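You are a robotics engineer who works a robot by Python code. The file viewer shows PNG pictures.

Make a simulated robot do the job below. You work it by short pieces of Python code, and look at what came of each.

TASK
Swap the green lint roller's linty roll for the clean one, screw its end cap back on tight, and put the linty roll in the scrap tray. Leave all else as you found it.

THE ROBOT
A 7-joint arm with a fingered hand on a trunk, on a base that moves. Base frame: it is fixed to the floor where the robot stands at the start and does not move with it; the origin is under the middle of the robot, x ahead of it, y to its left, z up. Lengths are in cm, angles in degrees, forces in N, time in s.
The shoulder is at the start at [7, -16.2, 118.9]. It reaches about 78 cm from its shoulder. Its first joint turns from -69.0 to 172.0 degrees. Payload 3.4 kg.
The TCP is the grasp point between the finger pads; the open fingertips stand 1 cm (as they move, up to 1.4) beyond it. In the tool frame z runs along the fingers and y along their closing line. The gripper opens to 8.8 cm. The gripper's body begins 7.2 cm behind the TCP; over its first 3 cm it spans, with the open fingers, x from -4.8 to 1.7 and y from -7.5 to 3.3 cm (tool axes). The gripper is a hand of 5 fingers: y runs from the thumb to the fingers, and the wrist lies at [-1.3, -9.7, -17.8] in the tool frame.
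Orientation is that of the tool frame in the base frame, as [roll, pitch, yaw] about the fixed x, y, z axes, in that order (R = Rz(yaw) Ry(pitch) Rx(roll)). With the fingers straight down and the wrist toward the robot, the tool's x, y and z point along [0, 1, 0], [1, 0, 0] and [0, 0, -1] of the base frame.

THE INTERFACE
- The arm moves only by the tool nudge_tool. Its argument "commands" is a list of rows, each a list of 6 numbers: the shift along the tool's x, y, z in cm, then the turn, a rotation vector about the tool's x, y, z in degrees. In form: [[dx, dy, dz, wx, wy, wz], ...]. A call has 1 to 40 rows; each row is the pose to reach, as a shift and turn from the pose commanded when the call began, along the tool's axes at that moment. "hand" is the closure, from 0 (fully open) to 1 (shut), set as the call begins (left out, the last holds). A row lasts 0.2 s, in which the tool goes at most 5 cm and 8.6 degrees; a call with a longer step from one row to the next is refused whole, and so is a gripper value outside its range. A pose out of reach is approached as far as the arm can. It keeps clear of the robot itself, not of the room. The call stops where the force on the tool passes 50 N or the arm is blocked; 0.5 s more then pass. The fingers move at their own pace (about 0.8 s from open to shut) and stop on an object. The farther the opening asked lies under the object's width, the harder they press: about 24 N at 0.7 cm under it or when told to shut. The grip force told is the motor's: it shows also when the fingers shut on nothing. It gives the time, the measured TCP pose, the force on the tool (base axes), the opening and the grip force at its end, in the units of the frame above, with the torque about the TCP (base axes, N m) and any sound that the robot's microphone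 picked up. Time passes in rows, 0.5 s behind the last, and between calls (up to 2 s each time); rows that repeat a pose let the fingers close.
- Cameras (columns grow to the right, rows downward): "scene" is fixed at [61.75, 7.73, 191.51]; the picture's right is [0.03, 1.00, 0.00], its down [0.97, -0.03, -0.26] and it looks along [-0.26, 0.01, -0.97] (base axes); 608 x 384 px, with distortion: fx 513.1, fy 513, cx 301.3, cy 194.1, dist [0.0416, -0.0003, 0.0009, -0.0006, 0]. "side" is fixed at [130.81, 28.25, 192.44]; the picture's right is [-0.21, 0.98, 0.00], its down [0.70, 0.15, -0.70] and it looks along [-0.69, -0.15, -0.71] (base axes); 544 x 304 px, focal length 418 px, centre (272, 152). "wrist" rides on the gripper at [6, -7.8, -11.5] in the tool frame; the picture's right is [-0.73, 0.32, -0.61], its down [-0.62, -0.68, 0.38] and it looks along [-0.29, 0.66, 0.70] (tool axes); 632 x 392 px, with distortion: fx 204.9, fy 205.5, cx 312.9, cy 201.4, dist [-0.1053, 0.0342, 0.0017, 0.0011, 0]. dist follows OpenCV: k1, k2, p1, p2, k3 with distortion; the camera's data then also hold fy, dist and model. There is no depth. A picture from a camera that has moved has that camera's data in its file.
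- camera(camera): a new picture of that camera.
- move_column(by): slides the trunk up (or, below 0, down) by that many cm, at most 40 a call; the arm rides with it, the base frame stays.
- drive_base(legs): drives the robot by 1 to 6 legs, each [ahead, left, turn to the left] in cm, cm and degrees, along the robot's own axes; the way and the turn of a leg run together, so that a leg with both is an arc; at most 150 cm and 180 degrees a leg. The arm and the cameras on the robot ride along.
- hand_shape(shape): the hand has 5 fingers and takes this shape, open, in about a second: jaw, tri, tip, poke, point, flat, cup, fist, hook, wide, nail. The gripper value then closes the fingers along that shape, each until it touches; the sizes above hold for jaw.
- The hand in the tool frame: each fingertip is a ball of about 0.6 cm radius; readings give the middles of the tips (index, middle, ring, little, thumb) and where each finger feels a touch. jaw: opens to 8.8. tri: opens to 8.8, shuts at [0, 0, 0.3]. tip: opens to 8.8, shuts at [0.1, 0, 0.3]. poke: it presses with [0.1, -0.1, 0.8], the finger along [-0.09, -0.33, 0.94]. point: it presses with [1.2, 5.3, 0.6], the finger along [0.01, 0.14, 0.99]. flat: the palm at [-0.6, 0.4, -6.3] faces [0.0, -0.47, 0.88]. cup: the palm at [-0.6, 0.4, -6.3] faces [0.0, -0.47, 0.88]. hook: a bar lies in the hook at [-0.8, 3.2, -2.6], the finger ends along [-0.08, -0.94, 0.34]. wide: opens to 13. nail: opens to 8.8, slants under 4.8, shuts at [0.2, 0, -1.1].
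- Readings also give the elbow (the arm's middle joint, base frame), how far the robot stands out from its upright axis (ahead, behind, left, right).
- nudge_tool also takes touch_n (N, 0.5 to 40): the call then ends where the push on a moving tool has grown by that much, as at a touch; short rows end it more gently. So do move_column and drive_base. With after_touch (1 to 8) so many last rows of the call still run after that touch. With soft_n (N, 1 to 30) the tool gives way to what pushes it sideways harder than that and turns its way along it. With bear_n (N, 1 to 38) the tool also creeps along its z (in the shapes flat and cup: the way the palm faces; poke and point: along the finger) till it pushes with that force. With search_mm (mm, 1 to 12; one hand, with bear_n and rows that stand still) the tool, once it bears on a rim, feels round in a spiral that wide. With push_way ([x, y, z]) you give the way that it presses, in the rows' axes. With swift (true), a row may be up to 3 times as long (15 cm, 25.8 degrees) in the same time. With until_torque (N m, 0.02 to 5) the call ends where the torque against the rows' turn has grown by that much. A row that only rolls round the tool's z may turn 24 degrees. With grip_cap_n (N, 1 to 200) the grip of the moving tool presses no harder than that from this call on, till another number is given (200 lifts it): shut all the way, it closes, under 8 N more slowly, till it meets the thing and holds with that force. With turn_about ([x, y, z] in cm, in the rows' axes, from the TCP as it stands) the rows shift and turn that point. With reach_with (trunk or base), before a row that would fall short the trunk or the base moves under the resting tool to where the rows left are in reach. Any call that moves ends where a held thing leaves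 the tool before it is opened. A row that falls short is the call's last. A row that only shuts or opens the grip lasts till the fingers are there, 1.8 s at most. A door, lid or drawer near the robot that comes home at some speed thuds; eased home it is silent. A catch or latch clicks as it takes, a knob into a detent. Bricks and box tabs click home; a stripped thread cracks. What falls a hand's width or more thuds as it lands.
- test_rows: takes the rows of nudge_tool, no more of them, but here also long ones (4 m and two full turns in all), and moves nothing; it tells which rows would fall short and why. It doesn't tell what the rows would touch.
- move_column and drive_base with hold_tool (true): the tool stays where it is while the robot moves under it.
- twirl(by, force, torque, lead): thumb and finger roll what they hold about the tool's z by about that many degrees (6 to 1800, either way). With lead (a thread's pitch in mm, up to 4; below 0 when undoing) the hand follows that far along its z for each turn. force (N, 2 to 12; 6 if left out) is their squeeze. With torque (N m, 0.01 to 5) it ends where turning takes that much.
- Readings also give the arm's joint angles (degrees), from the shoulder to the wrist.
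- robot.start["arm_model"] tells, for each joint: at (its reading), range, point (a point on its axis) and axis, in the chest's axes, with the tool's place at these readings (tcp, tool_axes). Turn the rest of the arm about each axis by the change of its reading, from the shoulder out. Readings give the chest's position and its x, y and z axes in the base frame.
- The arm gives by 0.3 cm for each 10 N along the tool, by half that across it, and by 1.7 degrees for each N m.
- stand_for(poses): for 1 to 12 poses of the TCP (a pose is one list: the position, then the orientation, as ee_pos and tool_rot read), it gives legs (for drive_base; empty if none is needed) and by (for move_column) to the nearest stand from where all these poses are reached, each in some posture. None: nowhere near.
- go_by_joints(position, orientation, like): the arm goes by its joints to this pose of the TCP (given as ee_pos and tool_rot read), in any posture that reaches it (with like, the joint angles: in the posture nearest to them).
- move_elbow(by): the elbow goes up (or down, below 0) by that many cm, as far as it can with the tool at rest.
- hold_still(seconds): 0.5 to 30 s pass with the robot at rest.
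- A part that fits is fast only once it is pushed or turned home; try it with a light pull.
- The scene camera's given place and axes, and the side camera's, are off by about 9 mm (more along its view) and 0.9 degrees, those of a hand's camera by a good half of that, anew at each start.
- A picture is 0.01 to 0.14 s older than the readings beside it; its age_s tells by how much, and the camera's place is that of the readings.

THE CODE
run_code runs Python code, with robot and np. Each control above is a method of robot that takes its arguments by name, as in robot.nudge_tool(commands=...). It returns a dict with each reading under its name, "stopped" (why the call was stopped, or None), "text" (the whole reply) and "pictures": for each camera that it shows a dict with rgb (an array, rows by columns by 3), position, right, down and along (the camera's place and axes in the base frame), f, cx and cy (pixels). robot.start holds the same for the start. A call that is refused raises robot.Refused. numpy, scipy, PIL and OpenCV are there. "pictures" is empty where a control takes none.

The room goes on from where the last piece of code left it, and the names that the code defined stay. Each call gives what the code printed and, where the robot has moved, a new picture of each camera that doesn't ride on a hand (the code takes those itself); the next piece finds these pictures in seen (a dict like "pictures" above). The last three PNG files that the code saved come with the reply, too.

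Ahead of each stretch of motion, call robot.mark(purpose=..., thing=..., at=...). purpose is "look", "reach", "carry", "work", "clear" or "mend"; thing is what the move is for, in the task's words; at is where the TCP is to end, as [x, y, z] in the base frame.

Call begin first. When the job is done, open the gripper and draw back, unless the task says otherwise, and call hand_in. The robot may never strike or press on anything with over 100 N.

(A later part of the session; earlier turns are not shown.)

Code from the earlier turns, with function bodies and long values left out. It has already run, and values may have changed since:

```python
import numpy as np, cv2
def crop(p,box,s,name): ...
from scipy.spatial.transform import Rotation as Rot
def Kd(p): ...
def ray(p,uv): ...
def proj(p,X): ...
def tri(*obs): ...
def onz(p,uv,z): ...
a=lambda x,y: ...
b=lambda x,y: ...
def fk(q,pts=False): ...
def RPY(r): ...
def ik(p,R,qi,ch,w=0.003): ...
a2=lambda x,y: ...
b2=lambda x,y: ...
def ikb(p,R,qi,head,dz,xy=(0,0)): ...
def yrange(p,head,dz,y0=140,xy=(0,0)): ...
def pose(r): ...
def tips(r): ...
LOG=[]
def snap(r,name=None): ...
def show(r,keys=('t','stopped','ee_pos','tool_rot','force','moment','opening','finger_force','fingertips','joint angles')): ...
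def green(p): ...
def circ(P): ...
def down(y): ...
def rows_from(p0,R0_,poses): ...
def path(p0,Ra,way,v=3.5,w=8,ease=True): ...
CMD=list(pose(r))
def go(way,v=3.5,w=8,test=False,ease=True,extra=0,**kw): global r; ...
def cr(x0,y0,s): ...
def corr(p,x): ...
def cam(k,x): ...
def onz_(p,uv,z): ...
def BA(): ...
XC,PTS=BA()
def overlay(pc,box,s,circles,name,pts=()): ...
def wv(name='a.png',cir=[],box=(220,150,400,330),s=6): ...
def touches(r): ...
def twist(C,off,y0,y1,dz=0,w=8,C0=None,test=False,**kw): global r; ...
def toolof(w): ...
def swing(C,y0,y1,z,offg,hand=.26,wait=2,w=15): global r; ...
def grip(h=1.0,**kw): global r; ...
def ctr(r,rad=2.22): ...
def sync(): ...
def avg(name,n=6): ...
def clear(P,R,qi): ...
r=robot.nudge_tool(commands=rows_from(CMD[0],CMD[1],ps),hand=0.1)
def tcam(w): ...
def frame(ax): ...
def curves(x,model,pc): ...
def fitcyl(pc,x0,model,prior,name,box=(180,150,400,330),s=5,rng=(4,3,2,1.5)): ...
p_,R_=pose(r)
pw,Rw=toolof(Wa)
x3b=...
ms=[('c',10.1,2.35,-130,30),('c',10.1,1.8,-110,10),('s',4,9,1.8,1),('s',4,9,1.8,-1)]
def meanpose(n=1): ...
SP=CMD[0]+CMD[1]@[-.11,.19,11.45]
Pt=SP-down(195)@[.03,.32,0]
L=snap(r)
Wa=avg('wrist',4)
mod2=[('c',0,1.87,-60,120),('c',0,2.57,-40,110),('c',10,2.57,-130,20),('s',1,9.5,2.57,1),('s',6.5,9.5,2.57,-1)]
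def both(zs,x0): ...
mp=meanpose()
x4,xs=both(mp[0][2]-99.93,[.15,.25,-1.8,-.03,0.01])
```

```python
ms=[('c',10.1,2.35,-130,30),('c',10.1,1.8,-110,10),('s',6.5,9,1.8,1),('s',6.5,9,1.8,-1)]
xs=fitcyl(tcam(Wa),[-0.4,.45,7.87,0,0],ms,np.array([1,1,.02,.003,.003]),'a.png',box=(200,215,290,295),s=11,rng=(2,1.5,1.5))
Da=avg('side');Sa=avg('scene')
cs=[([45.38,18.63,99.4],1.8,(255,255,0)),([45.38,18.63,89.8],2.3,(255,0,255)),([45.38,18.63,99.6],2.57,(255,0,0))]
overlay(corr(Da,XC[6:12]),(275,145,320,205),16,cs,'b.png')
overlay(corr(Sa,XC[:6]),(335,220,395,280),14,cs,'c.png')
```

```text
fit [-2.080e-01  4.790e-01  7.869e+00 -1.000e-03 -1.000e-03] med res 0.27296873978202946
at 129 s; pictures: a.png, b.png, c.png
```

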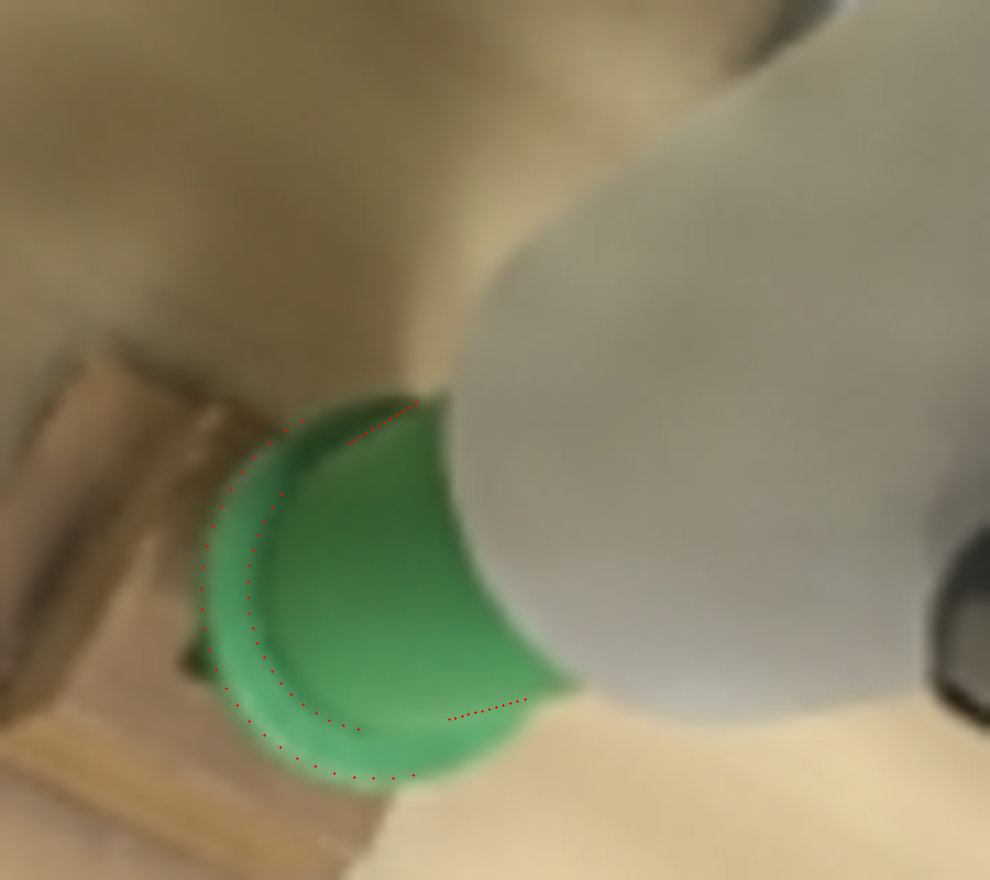

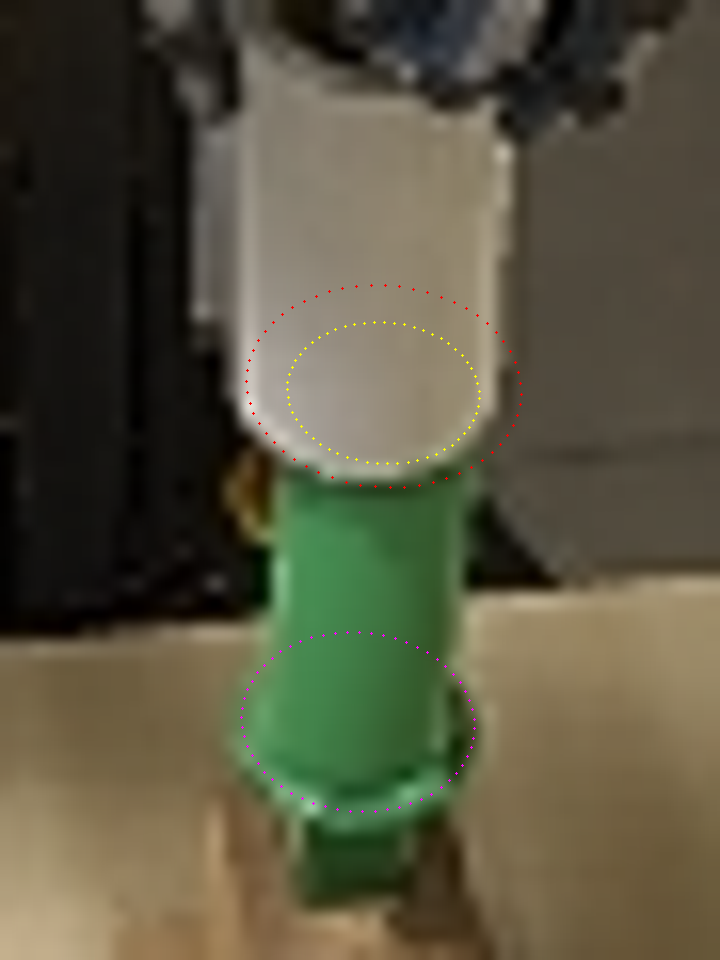

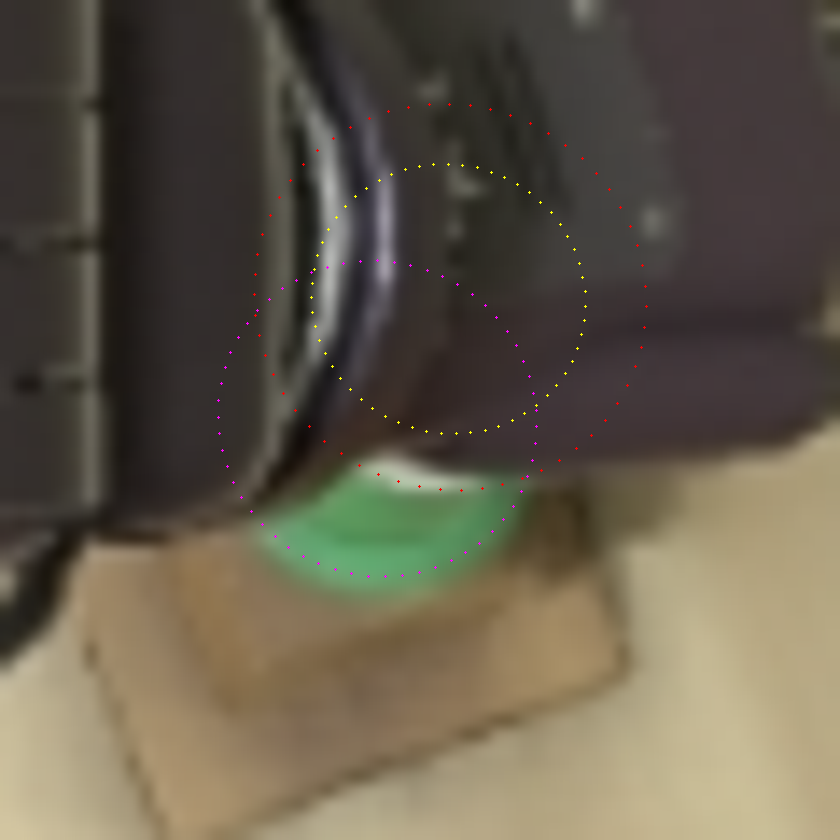

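```python
CMD[:]=meanpose()
bt=np.array([-.1,.43,8.19]);B=CMD[0]+CMD[1]@(bt+[-.03,.07,0])
R2=CMD[1]@Rot.from_rotvec([.026,.016,0]).as_matrix();P2=B-R2@bt;print(P2)
ps=path(CMD[0],CMD[1],[(P2+[0,0,.05],R2)],v=.2,ease=False)+path(P2,R2,[(P2+[0,0,-3],R2)],v=.35,ease=False)
r=robot.nudge_tool(commands=rows_from(CMD[0],CMD[1],ps),touch_n=7);show(r);CMD[:]=pose(r) if r['stopped'] else ps[-1]
L=snap(r); wv(cir=[],box=(160,150,400,330),s=5)
crop(L['d'],(270,110,340,215),9,'b.png')
```

```text
[ 45.60854534  18.50013773 107.80637901]
t: 131.2
ee_pos: [45.49, 18.77, 107.52]
tool_rot: [-178.6, -1.4, -165.3]
force: [0.4, -0.1, 1.8]
moment: [0.02, 0.01, 0.01]
opening: 3.92
finger_force: 14.3
shape: tri
fingertips: [[0.8, 2.55, 0.28], [-0.7, 2.46, 0.32], [-2.04, -0.35, -5.54], [-3.13, -0.51, -5.92], [-0.07, -2.78, 0.24]]
touch: [[0.7, 2.3, 0.36], [-0.61, 2.15, 0.3], -, -, [-0.02, -2.35, 0.19]]
joint angles: [102.6, 60.0, -95.0, 107.4, 110.2, -60.3, -19.2]
elbow: [45.8, -15.92, 123.61]
joints allow a turn about the tool's z of: [150.0, -60.0]
trunk travel left (down, up): [-68.4, 25.6]
robot x, y, heading: [-0.04, -0.21, 40.3]
stands out: [52.6, 26.1, 26.1, 48.3]
chest position: [0.24, -0.17, 119.75]
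chest axes: [[0.7602, 0.6496, -0.0005], [-0.6496, 0.7602, 0.0018], [0.0016, -0.0011, 1.0]]
stopped in row 7: the force on the tool changed by as much as was asked; the commanded pose now lies on the row's line, as far along as the tool got
at 131 s; pictures: scene, side, a.png, b.png
```

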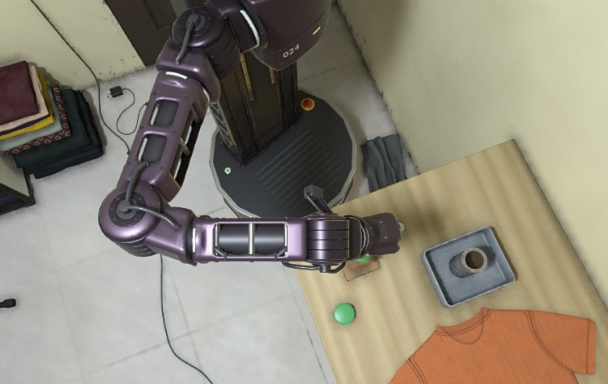

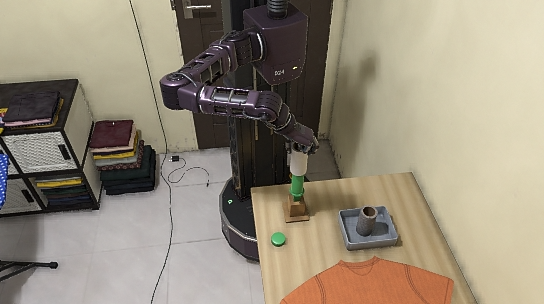

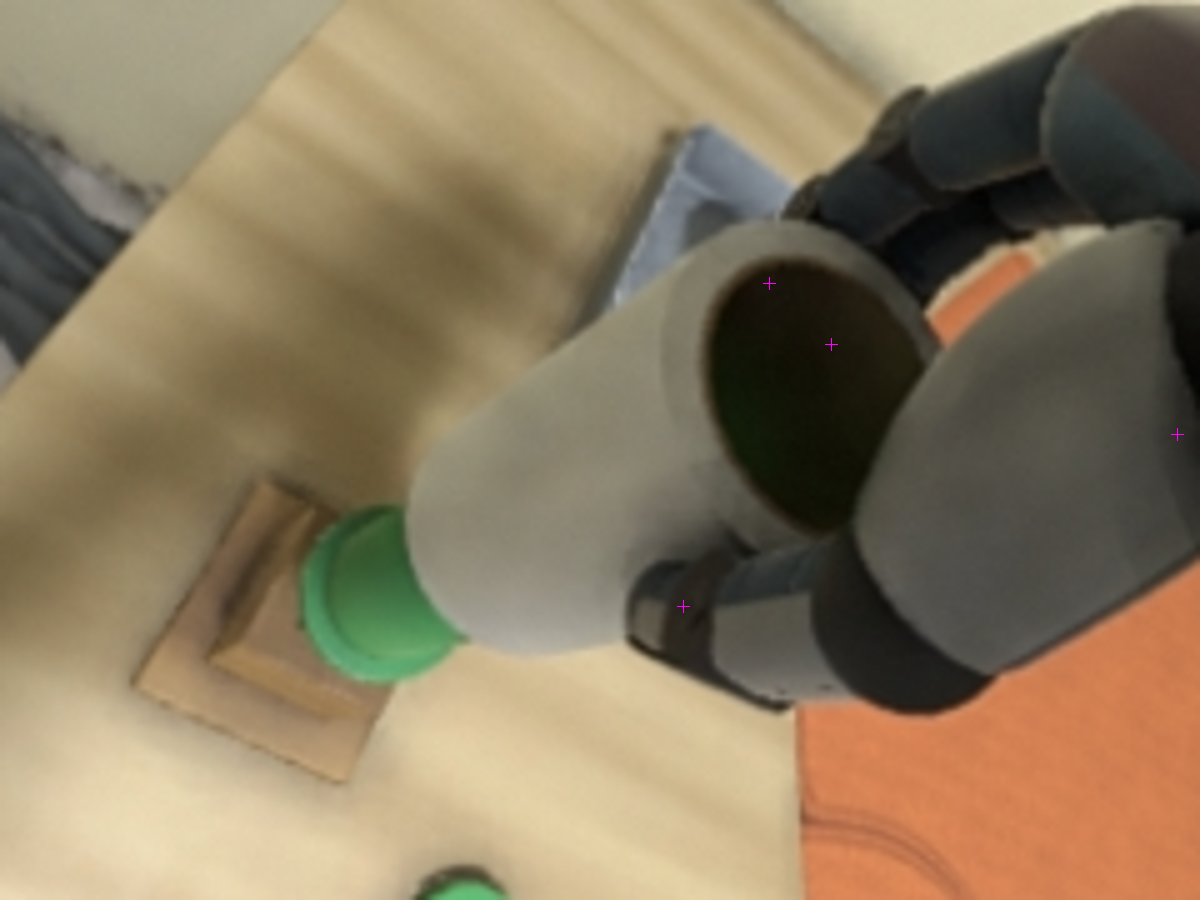

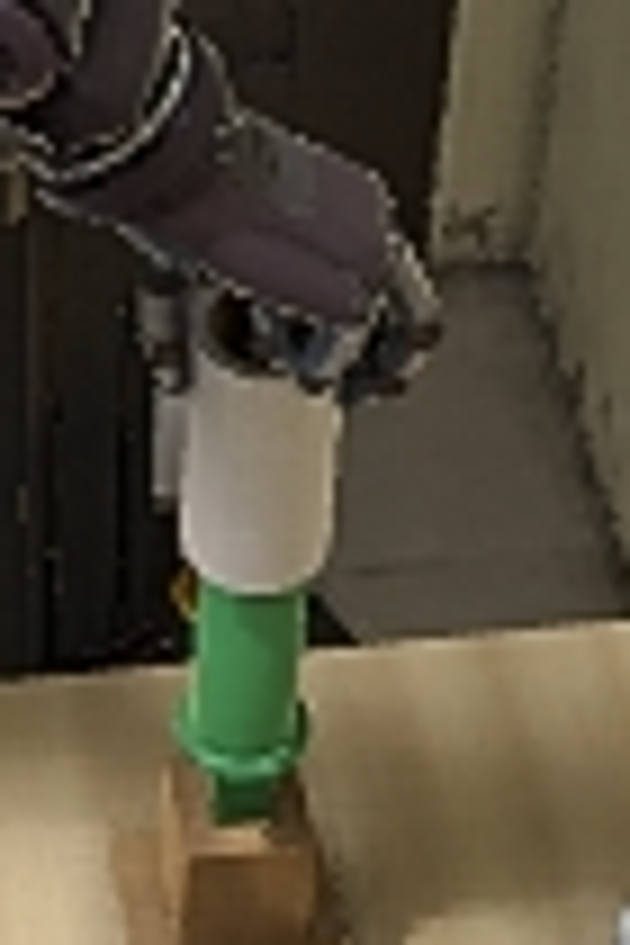

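```python
Wa=avg('wrist',4);Da=avg('side',10);Sa=avg('scene',10)
mp=meanpose();print(mp[0],Rot.from_matrix(mp[1]).as_euler('xyz',degrees=True),(mp[1].T@(SP-mp[0])).round(2),mp[1].T@[0,0,-1])
x5=fitcyl(tcam(Wa),x4,mod2,np.array([1,1,.01,.05,.05]),'b.png',box=(160,150,400,330),rng=(3,2,1.5))
b5=x5[:3]+frame(x5[3:5])[:,2]*10;print('bottom',b5,mp[0]+mp[1]@b5,mp[0]+mp[1]@x5[:3])
xs=fitcyl(tcam(Wa),[-0.2,.3,7.6,-.02,0.025],ms,np.array([1,1,.02,.01,.01]),'a.png',box=(200,215,290,295),s=11,rng=(2,1.5,1.5))
print('sp top',mp[0]+mp[1]@xs[:3],'flange',mp[0]+mp[1]@(xs[:3]+frame(xs[3:5])[:,2]*10))
overlay(corr(Da,XC[6:12]),(275,145,320,205),16,cs,'b.png')
overlay(corr(Sa,XC[:6]),(335,220,395,280),14,cs,'c.png')
```

```text
[ 45.48348305  18.67695133 107.49712329] [-178.57879384   -1.4499886  -165.32180446] [-0.05  0.2   7.56] [-0.02530437  0.02479424  0.99937227]
fit [ 0.23   0.103 -1.801 -0.041  0.034] med res 0.3933386630785795
bottom [-0.1751819   0.44730943  8.18484424] [45.39046032 18.90499242 99.30189335] [ 45.26720096  18.77286892 109.30026074]
fit [-0.204  1.526  7.598 -0.018 -0.109] med res 0.20369569179474817
sp top [45.15491085 19.97266032 99.86046293] flange [45.42081172 18.66949815 89.94930432]
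at 131 s; pictures: a.png, b.png, c.png
```

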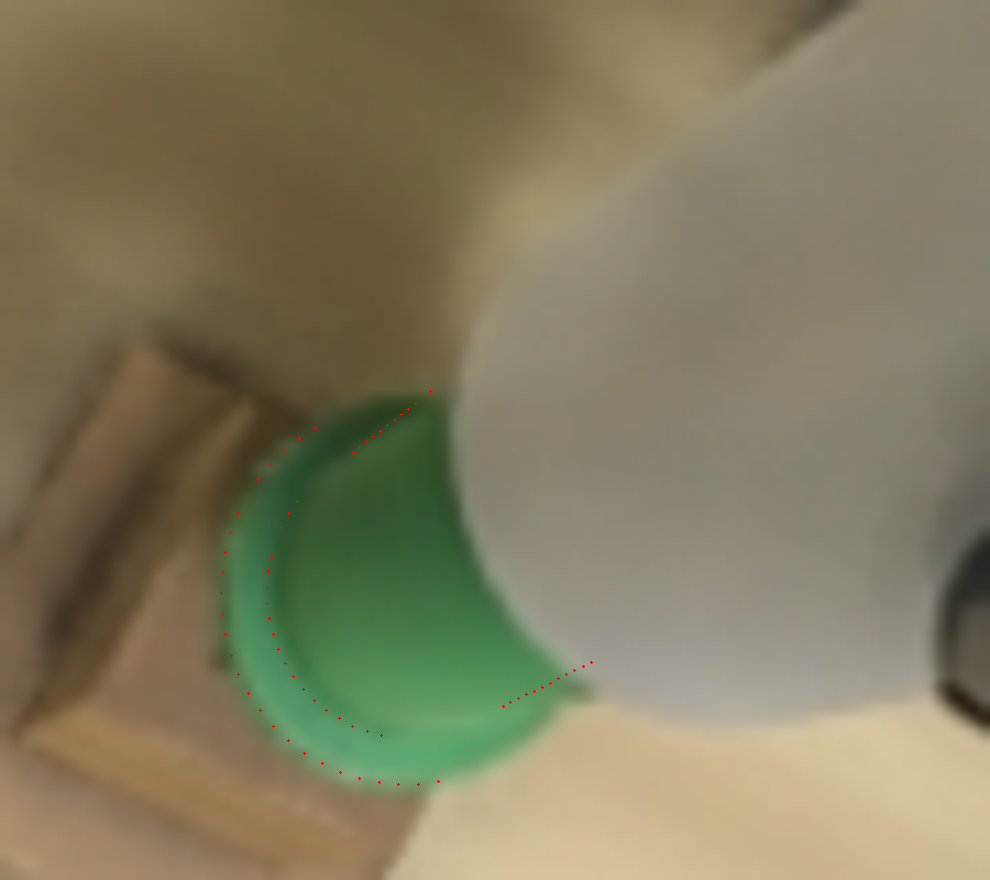

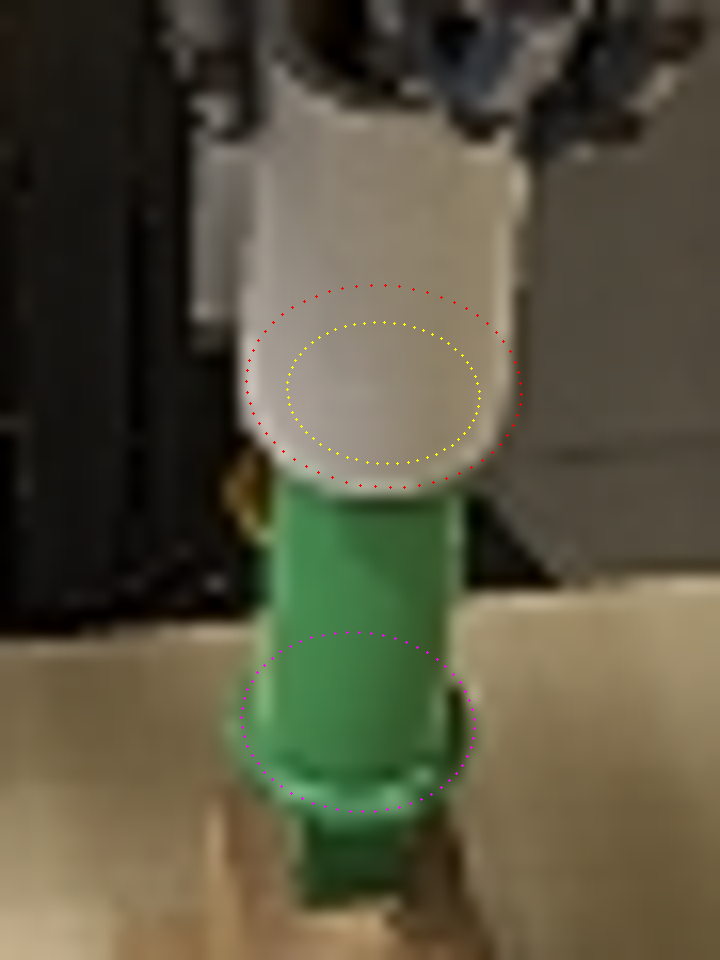

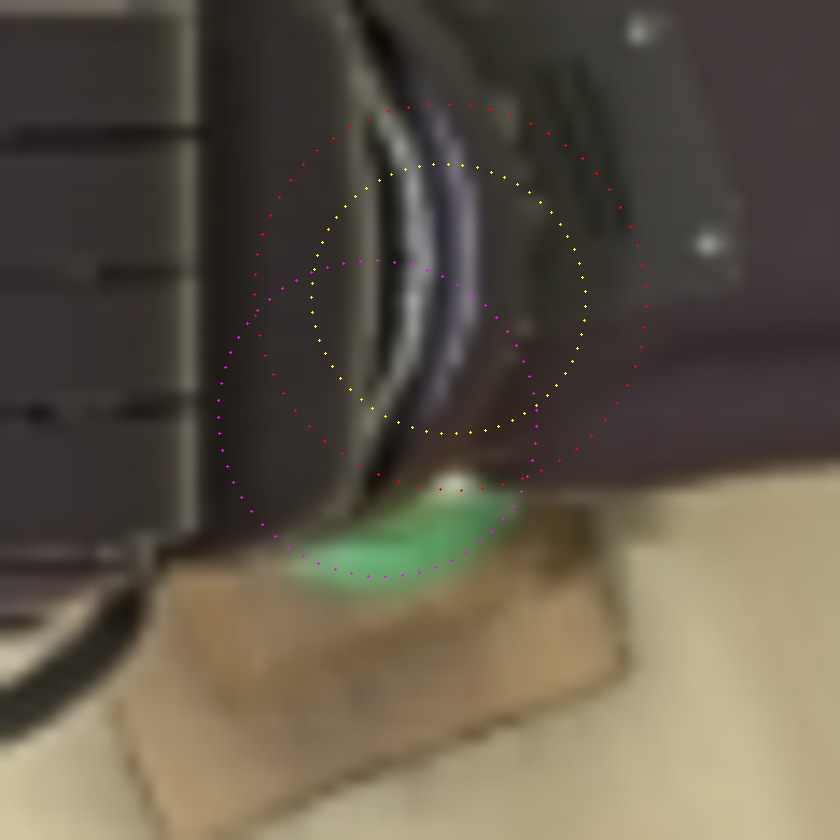

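```python
CMD[:]=meanpose()
v=CMD[1].T@[0,0,-1.]
rows=[[0,0,0,*(v*a_)] for a_ in (1.5,4,7,10,13,15)]
r=robot.nudge_tool(commands=[list(map(float,x)) for x in rows],bear_n=7,push_way=list(map(float,v)),turn_about=[0.05,0.25,3]);show(r)
CMD[:]=meanpose()
L=snap(r); wv(cir=[],box=(160,150,400,330),s=5)
crop(L['d'],(270,110,340,215),9,'b.png')
```

```text
t: 132.8
ee_pos: [45.68, 18.55, 107.25]
tool_rot: [-178.5, -1.3, -179.8]
force: [0.6, 0.9, 1.8]
moment: [0.04, 0.01, 0.05]
opening: 3.86
finger_force: 15.4
shape: tri
fingertips: [[0.79, 2.68, 0.35], [-0.7, 2.46, 0.32], [-2.04, -0.35, -5.54], [-3.13, -0.51, -5.92], [-0.07, -2.83, 0.17]]
touch: [[0.88, 2.23, 0.27], [-0.61, 2.26, 0.24], -, -, [-0.09, -2.55, 0.22]]
joint angles: [104.4, 61.8, -97.1, 113.8, 98.1, -57.0, 2.7]
elbow: [45.59, -16.42, 123.64]
joints allow a turn about the tool's z of: [140.0, -70.0]
trunk travel left (down, up): [-68.4, 25.6]
robot x, y, heading: [-0.04, -0.21, 40.3]
stands out: [52.2, 26.1, 26.1, 48.9]
chest position: [0.17, -0.19, 119.69]
chest axes: [[0.7602, 0.6496, -0.0005], [-0.6496, 0.7602, 0.0017], [0.0014, -0.001, 1.0]]
at 133 s; pictures: scene, side, a.png, b.png
```

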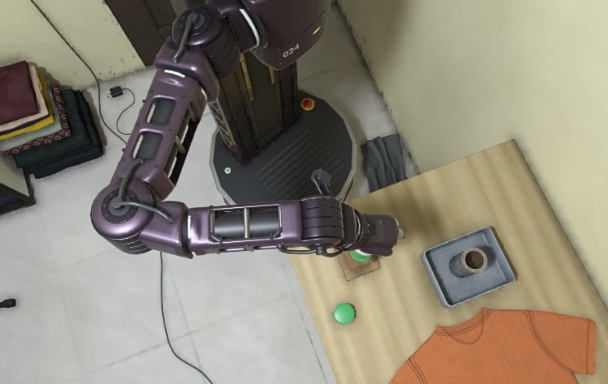

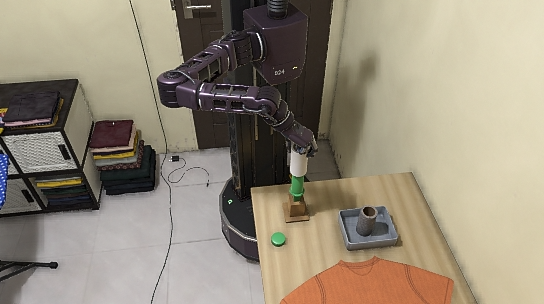

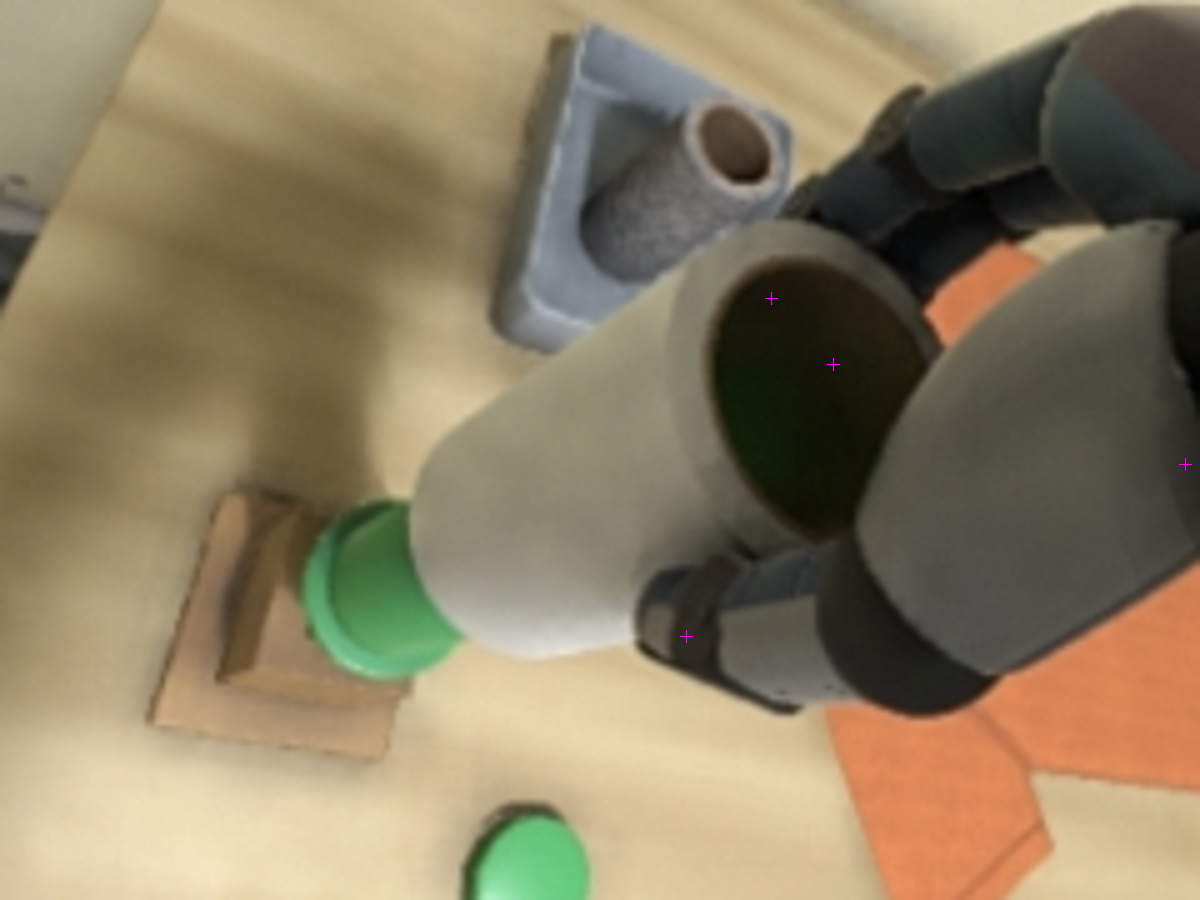

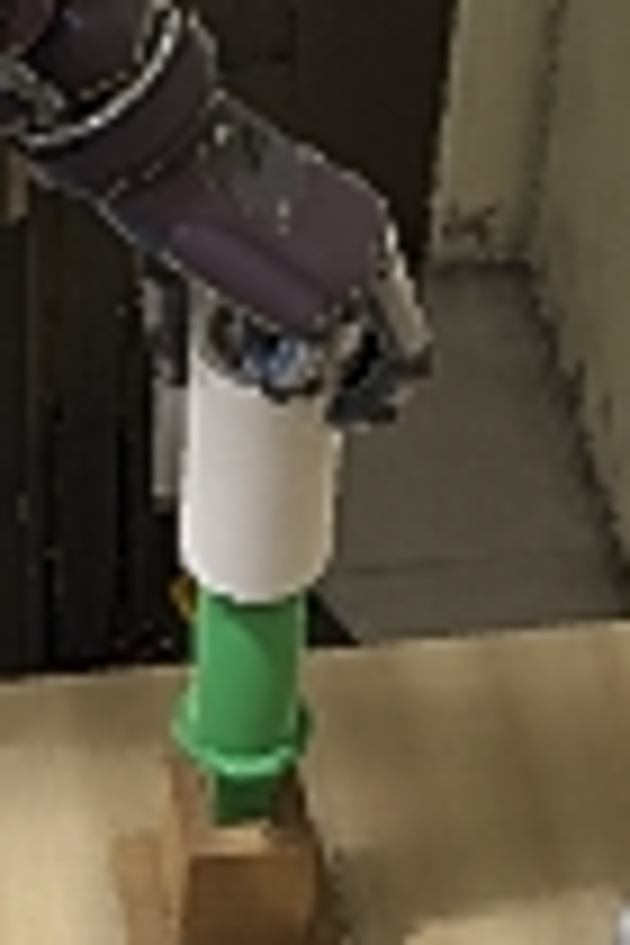

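```python
v=CMD[1].T@[0,0,-1.]
rows=[[0,0,0,*(v*a_)] for a_ in (1,2.5,4,5.5,7,8.5,10,10,10)]
r=robot.nudge_tool(commands=[list(map(float,x)) for x in rows],bear_n=9,push_way=list(map(float,v)),turn_about=[0.0,0.25,3]);show(r)
CMD[:]=meanpose()
L=snap(r); wv(cir=[],box=(160,150,400,330),s=5)
crop(L['d'],(270,110,340,215),9,'b.png')
```

```text
t: 135.1
ee_pos: [45.6, 18.62, 106.11]
tool_rot: [-178.6, -1.3, 169.9]
force: [0.4, 0.3, 3.6]
mean force: [-0.03, 0.55, 3.09]
moment: [0.02, -0.01, -0.03]
opening: 3.96
finger_force: 15.0
shape: tri
fingertips: [[0.79, 2.68, 0.35], [-0.7, 2.46, 0.32], [-2.04, -0.35, -5.54], [-3.13, -0.51, -5.92], [0.13, -2.78, 0.27]]
touch: [[0.81, 2.34, 0.26], [-0.56, 2.2, 0.3], -, -, [0.25, -2.6, 0.25]]
joint angles: [104.3, 62.4, -98.6, 118.3, 87.8, -56.2, 19.4]
elbow: [45.0, -17.16, 123.56]
joints allow a turn about the tool's z of: [130.0, -80.0]
trunk travel left (down, up): [-68.4, 25.6]
robot x, y, heading: [-0.04, -0.21, 40.3]
stands out: [51.9, 26.1, 26.1, 49.1]
chest position: [0.17, -0.21, 119.69]
chest axes: [[0.7603, 0.6496, -0.0003], [-0.6496, 0.7603, 0.0018], [0.0014, -0.0011, 1.0]]
at 135 s; pictures: scene, side, a.png, b.png
```

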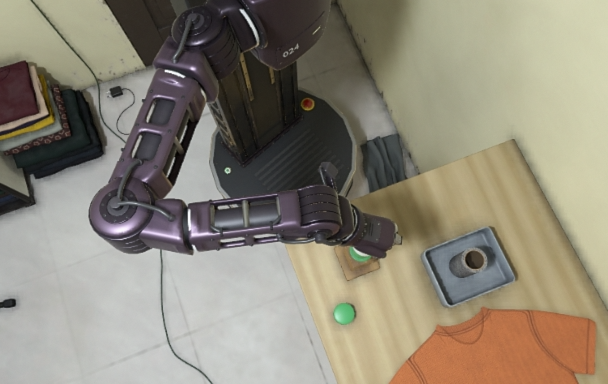

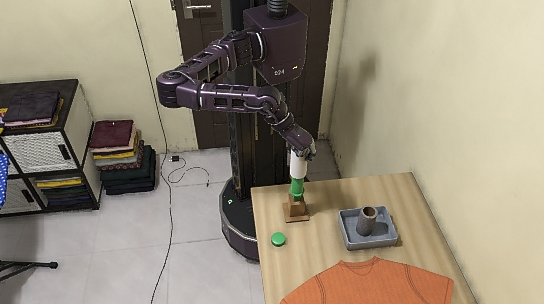

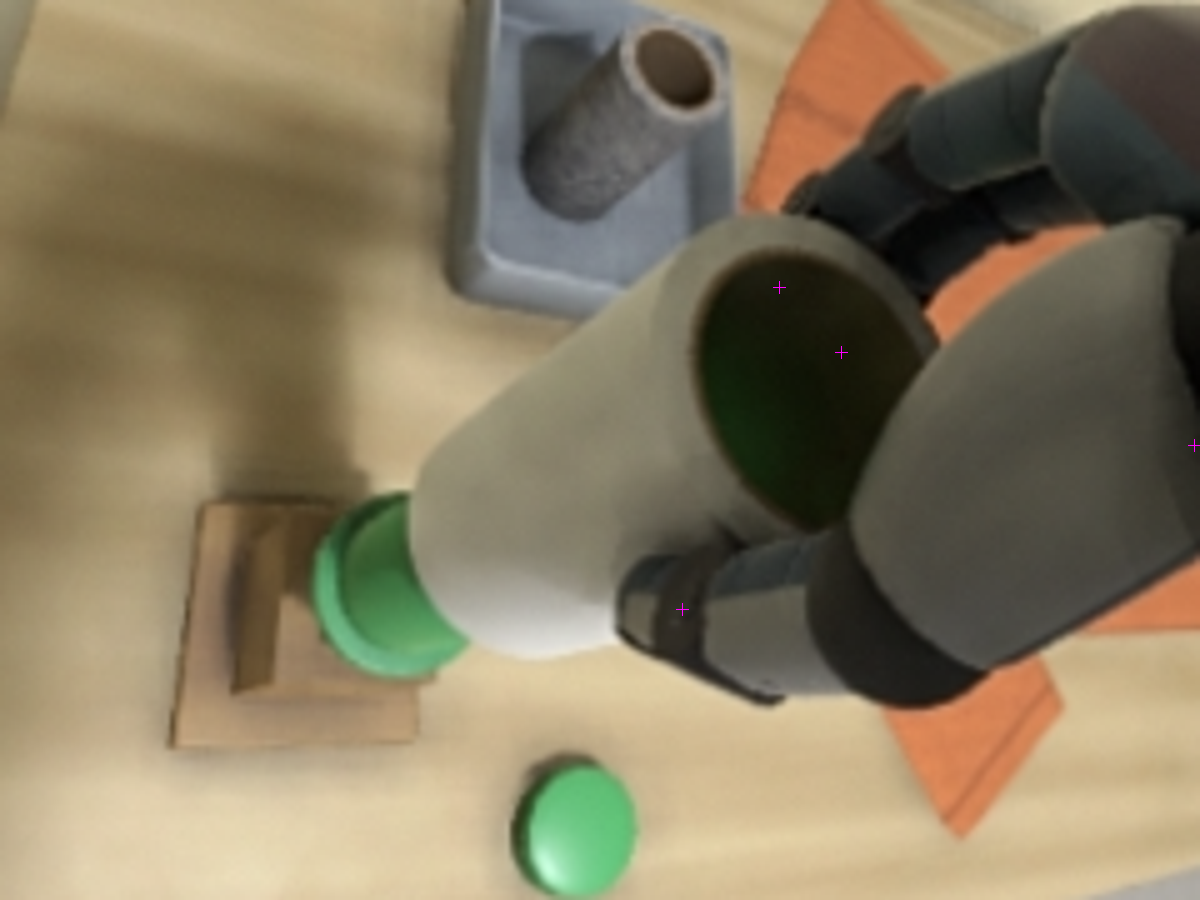

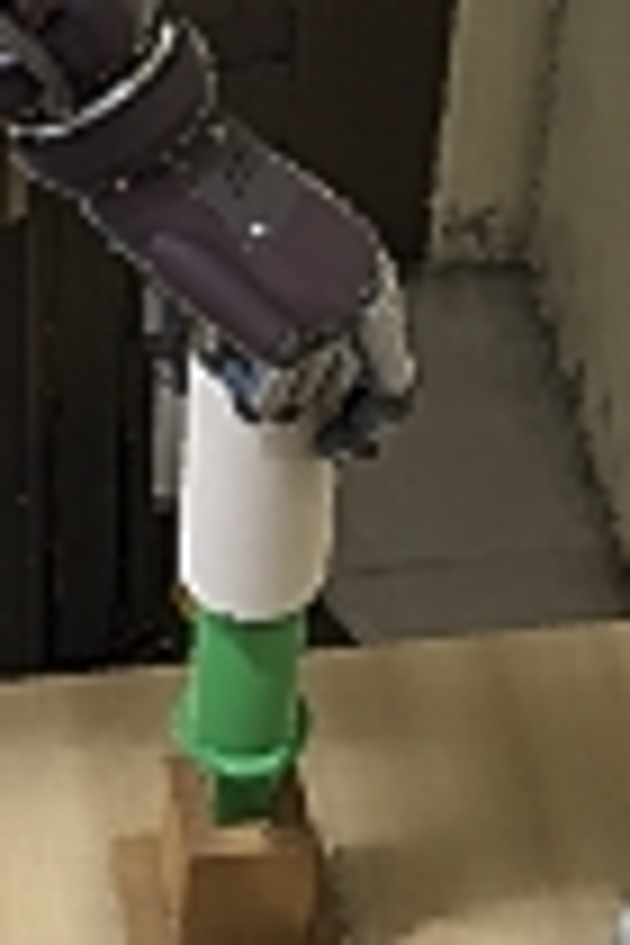

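```python
Wa=avg('wrist',4)
x6=fitcyl(tcam(Wa),[.4,.1,-1.8,-.06,.03],mod2,np.array([1,1,.01,.05,.05]),'c.png',box=(160,150,400,330),rng=(3,2,1.5))
b6=x6[:3]+frame(x6[3:5])[:,2]*10; T6=CMD[0]+CMD[1]@x6[:3];print(CMD[0]+CMD[1]@b6,T6)
d=np.clip((np.array([45.33,18.7])-T6[:2])*.7,-.25,.25);print(d)
go([(CMD[0]+[d[0],d[1],-1.5],CMD[1]),(np.r_[CMD[0][:2]+d,97.2],CMD[1])],v=.5,ease=False,touch_n=9)
L=snap(r); wv(cir=[],box=(160,150,400,330),s=5)
crop(L['d'],(270,120,340,225),9,'b.png')
```

```text
fit [ 0.426  0.133 -1.801 -0.068  0.03 ] med res 0.2782891746749071
[45.60029911 18.82047739 97.84063757] [ 45.13977032  18.83923859 107.83000998]
[ 0.13316078 -0.09746702]
t: 139.4
ee_pos: [45.67, 18.51, 97.88]
tool_rot: [-178.7, -1.4, 169.8]
force: [-0.2, 0.7, 1.3]
moment: [0.04, 0.0, -0.04]
opening: 3.88
finger_force: 15.1
shape: tri
fingertips: [[0.88, 2.69, 0.29], [-0.68, 2.56, 0.26], [-2.04, -0.35, -5.54], [-3.13, -0.51, -5.92], [-0.05, -2.82, 0.18]]
touch: [[0.8, 2.33, 0.32], [-0.54, 2.16, 0.29], -, -, [0.12, -2.41, 0.24]]
joint angles: [93.0, 62.4, -101.8, 118.0, 75.4, -47.1, 22.0]
elbow: [45.23, -16.74, 120.16]
joints allow a turn about the tool's z of: [140.0, -100.0]
trunk travel left (down, up): [-68.4, 25.6]
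robot x, y, heading: [-0.04, -0.21, 40.3]
stands out: [52.1, 26.1, 26.1, 49.2]
chest position: [0.17, -0.19, 119.68]
chest axes: [[0.7602, 0.6496, -0.0005], [-0.6496, 0.7602, 0.0016], [0.0014, -0.0009, 1.0]]
stopped in row 18: the force on the tool changed by as much as was asked; the commanded pose now lies on the row's line, as far along as the tool got
at 139 s; pictures: scene, side, c.png, a.png, b.png
```

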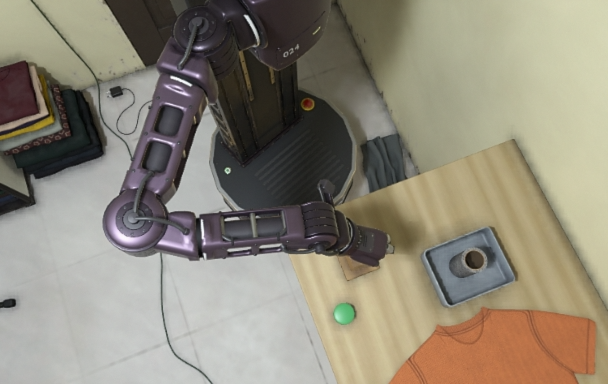

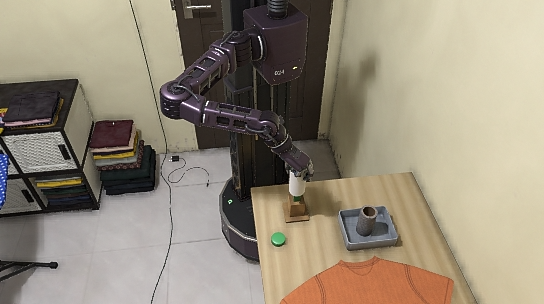

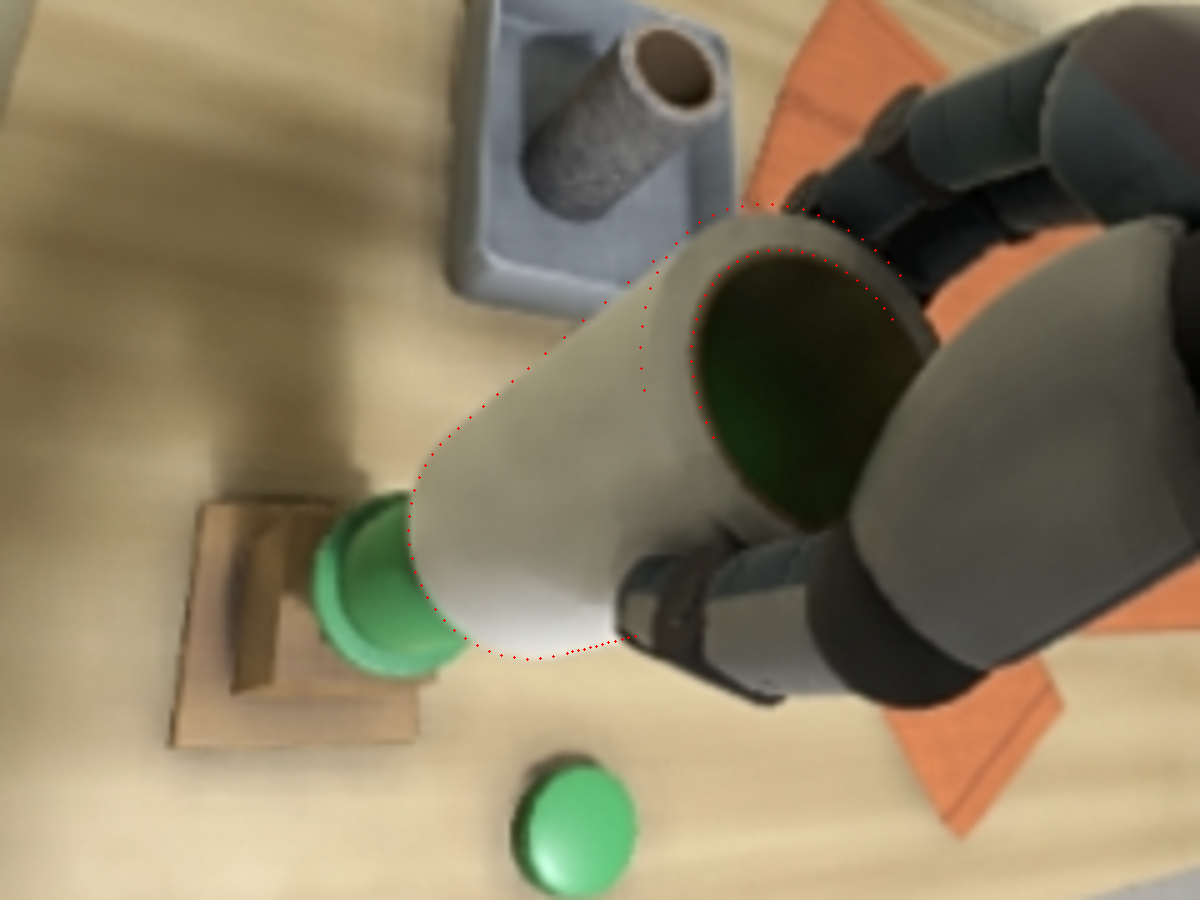

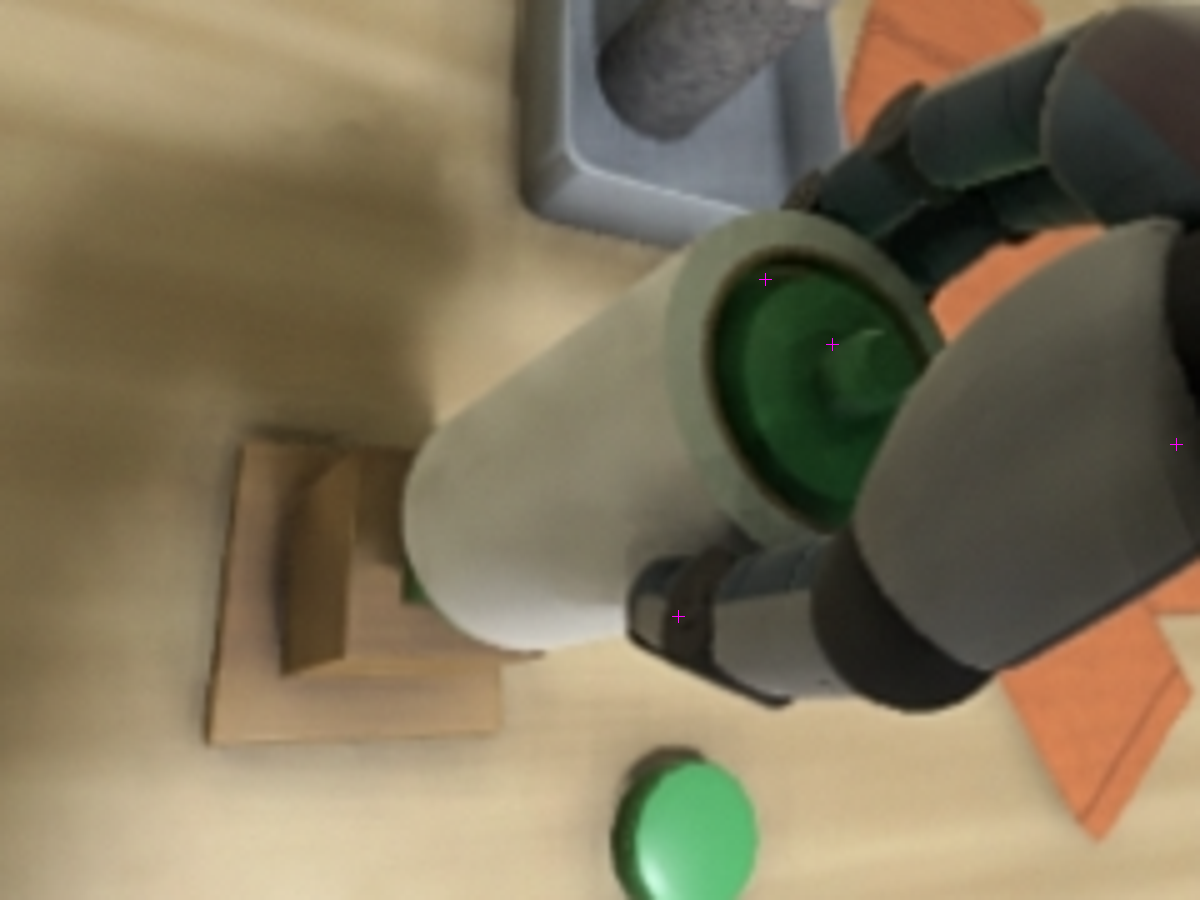

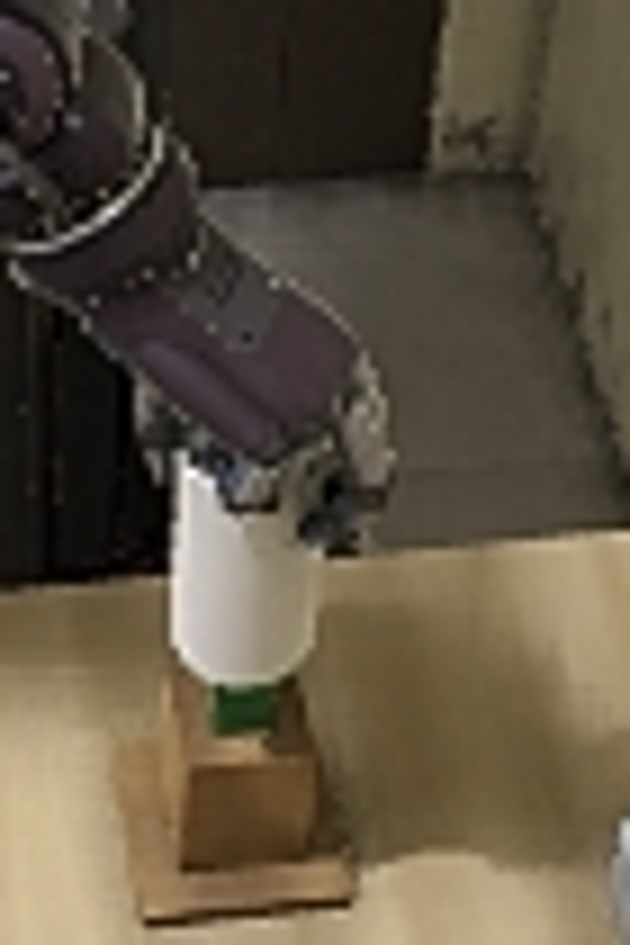

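```python
CMD[:]=meanpose()
robot.mark(purpose='clear',thing="clean roll",at=[45.6,18.5,104])
ps=[(CMD[0],CMD[1])]*3+path(CMD[0],CMD[1],[([45.6,18.5,104],down(172))],v=2,ease=False)
r=robot.nudge_tool(commands=rows_from(CMD[0],CMD[1],ps),hand=0.15); show(r); CMD[:]=ps[-1]
L=snap(r); STUD=len(LOG)-1; WSTUD=avg('wrist',4); MPSTUD=meanpose()
wv(cir=[([45.38,18.63,99.8],2.55,(255,0,0)),([45.38,18.63,100.7],.45,(0,0,255))],box=(220,190,340,310),s=8,name='c.png')
robot.mark(purpose='reach',thing="lint roller's end cap",at=[57.8,15.5,79.1])
way=[([50,17.4,105],down(175)),([56,15.8,101],down(180)),([57.9,15.45,93],down(182)),([57.9,15.45,83],down(182))]
go(way,v=3.2,hand=.24)
L=snap(r)
Wa=avg('wrist',4)
mc=[('c',0.15,2.25,60,330-180),('c',0.15,2.25,150,260),('c',1.5,2.25,-110,10)]
xc=fitcyl(tcam(Wa),[0.15,0.05,3.5,0,0],[('c',0.15,2.25,40,230),('c',1.45,2.25,-110,10)],np.array([1,1,.1,.002,.002]),'a.png',box=(220,190,340,310),s=8,rng=(3,2,1.5))
```

```text
t: 142.1
ee_pos: [45.59, 18.61, 103.92]
tool_rot: [-179.4, 0.1, 171.9]
force: [-0.2, -0.7, 0.5]
moment: [-0.03, 0.0, -0.02]
opening: 7.44
finger_force: 0.1
shape: tri
fingertips: [[0.71, 4.29, 0.39], [-0.69, 4.39, 0.34], [-2.12, -0.62, -4.64], [-3.08, -0.72, -5.13], [-0.01, -4.46, 0.23]]
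joint angles: [99.3, 63.2, -97.0, 119.1, 83.7, -54.0, 17.6]
elbow: [45.33, -16.89, 122.15]
joints allow a turn about the tool's z of: [140.0, -90.0]
trunk travel left (down, up): [-68.4, 25.6]
robot x, y, heading: [-0.04, -0.21, 40.3]
stands out: [52.5, 26.1, 26.1, 49.3]
chest position: [0.18, -0.2, 119.69]
chest axes: [[0.7603, 0.6496, -0.0005], [-0.6496, 0.7603, 0.0018], [0.0015, -0.0011, 1.0]]
t: 144.6
ee_pos: [58.14, 15.28, 83.02]
tool_rot: [-179.8, 0.0, -178.0]
force: [0.2, 0.1, 0.0]
moment: [0.0, 0.01, -0.01]
opening: 6.76
finger_force: 0.0
shape: tri
fingertips: [[0.66, 3.97, 0.3], [-0.72, 3.88, 0.3], [-2.06, -0.59, -4.55], [-3.07, -0.7, -5.15], [-0.01, -4.01, 0.33]]
joint angles: [68.4, 54.2, -94.2, 72.5, 115.0, -37.1, -51.8]
elbow: [45.64, -13.47, 112.04]
joints allow a turn about the tool's z of: [10.0, -50.0]
trunk travel left (down, up): [-68.4, 25.6]
robot x, y, heading: [-0.04, -0.21, 40.3]
stands out: [59.4, 26.1, 26.1, 46.0]
chest position: [0.15, -0.07, 119.75]
chest axes: [[0.7603, 0.6496, -0.0009], [-0.6496, 0.7603, 0.002], [0.002, -0.001, 1.0]]
fit [ 0.475  0.009  3.085 -0.     0.   ] med res 0.1906452244670095
at 145 s; pictures: scene, side, c.png, a.png
```

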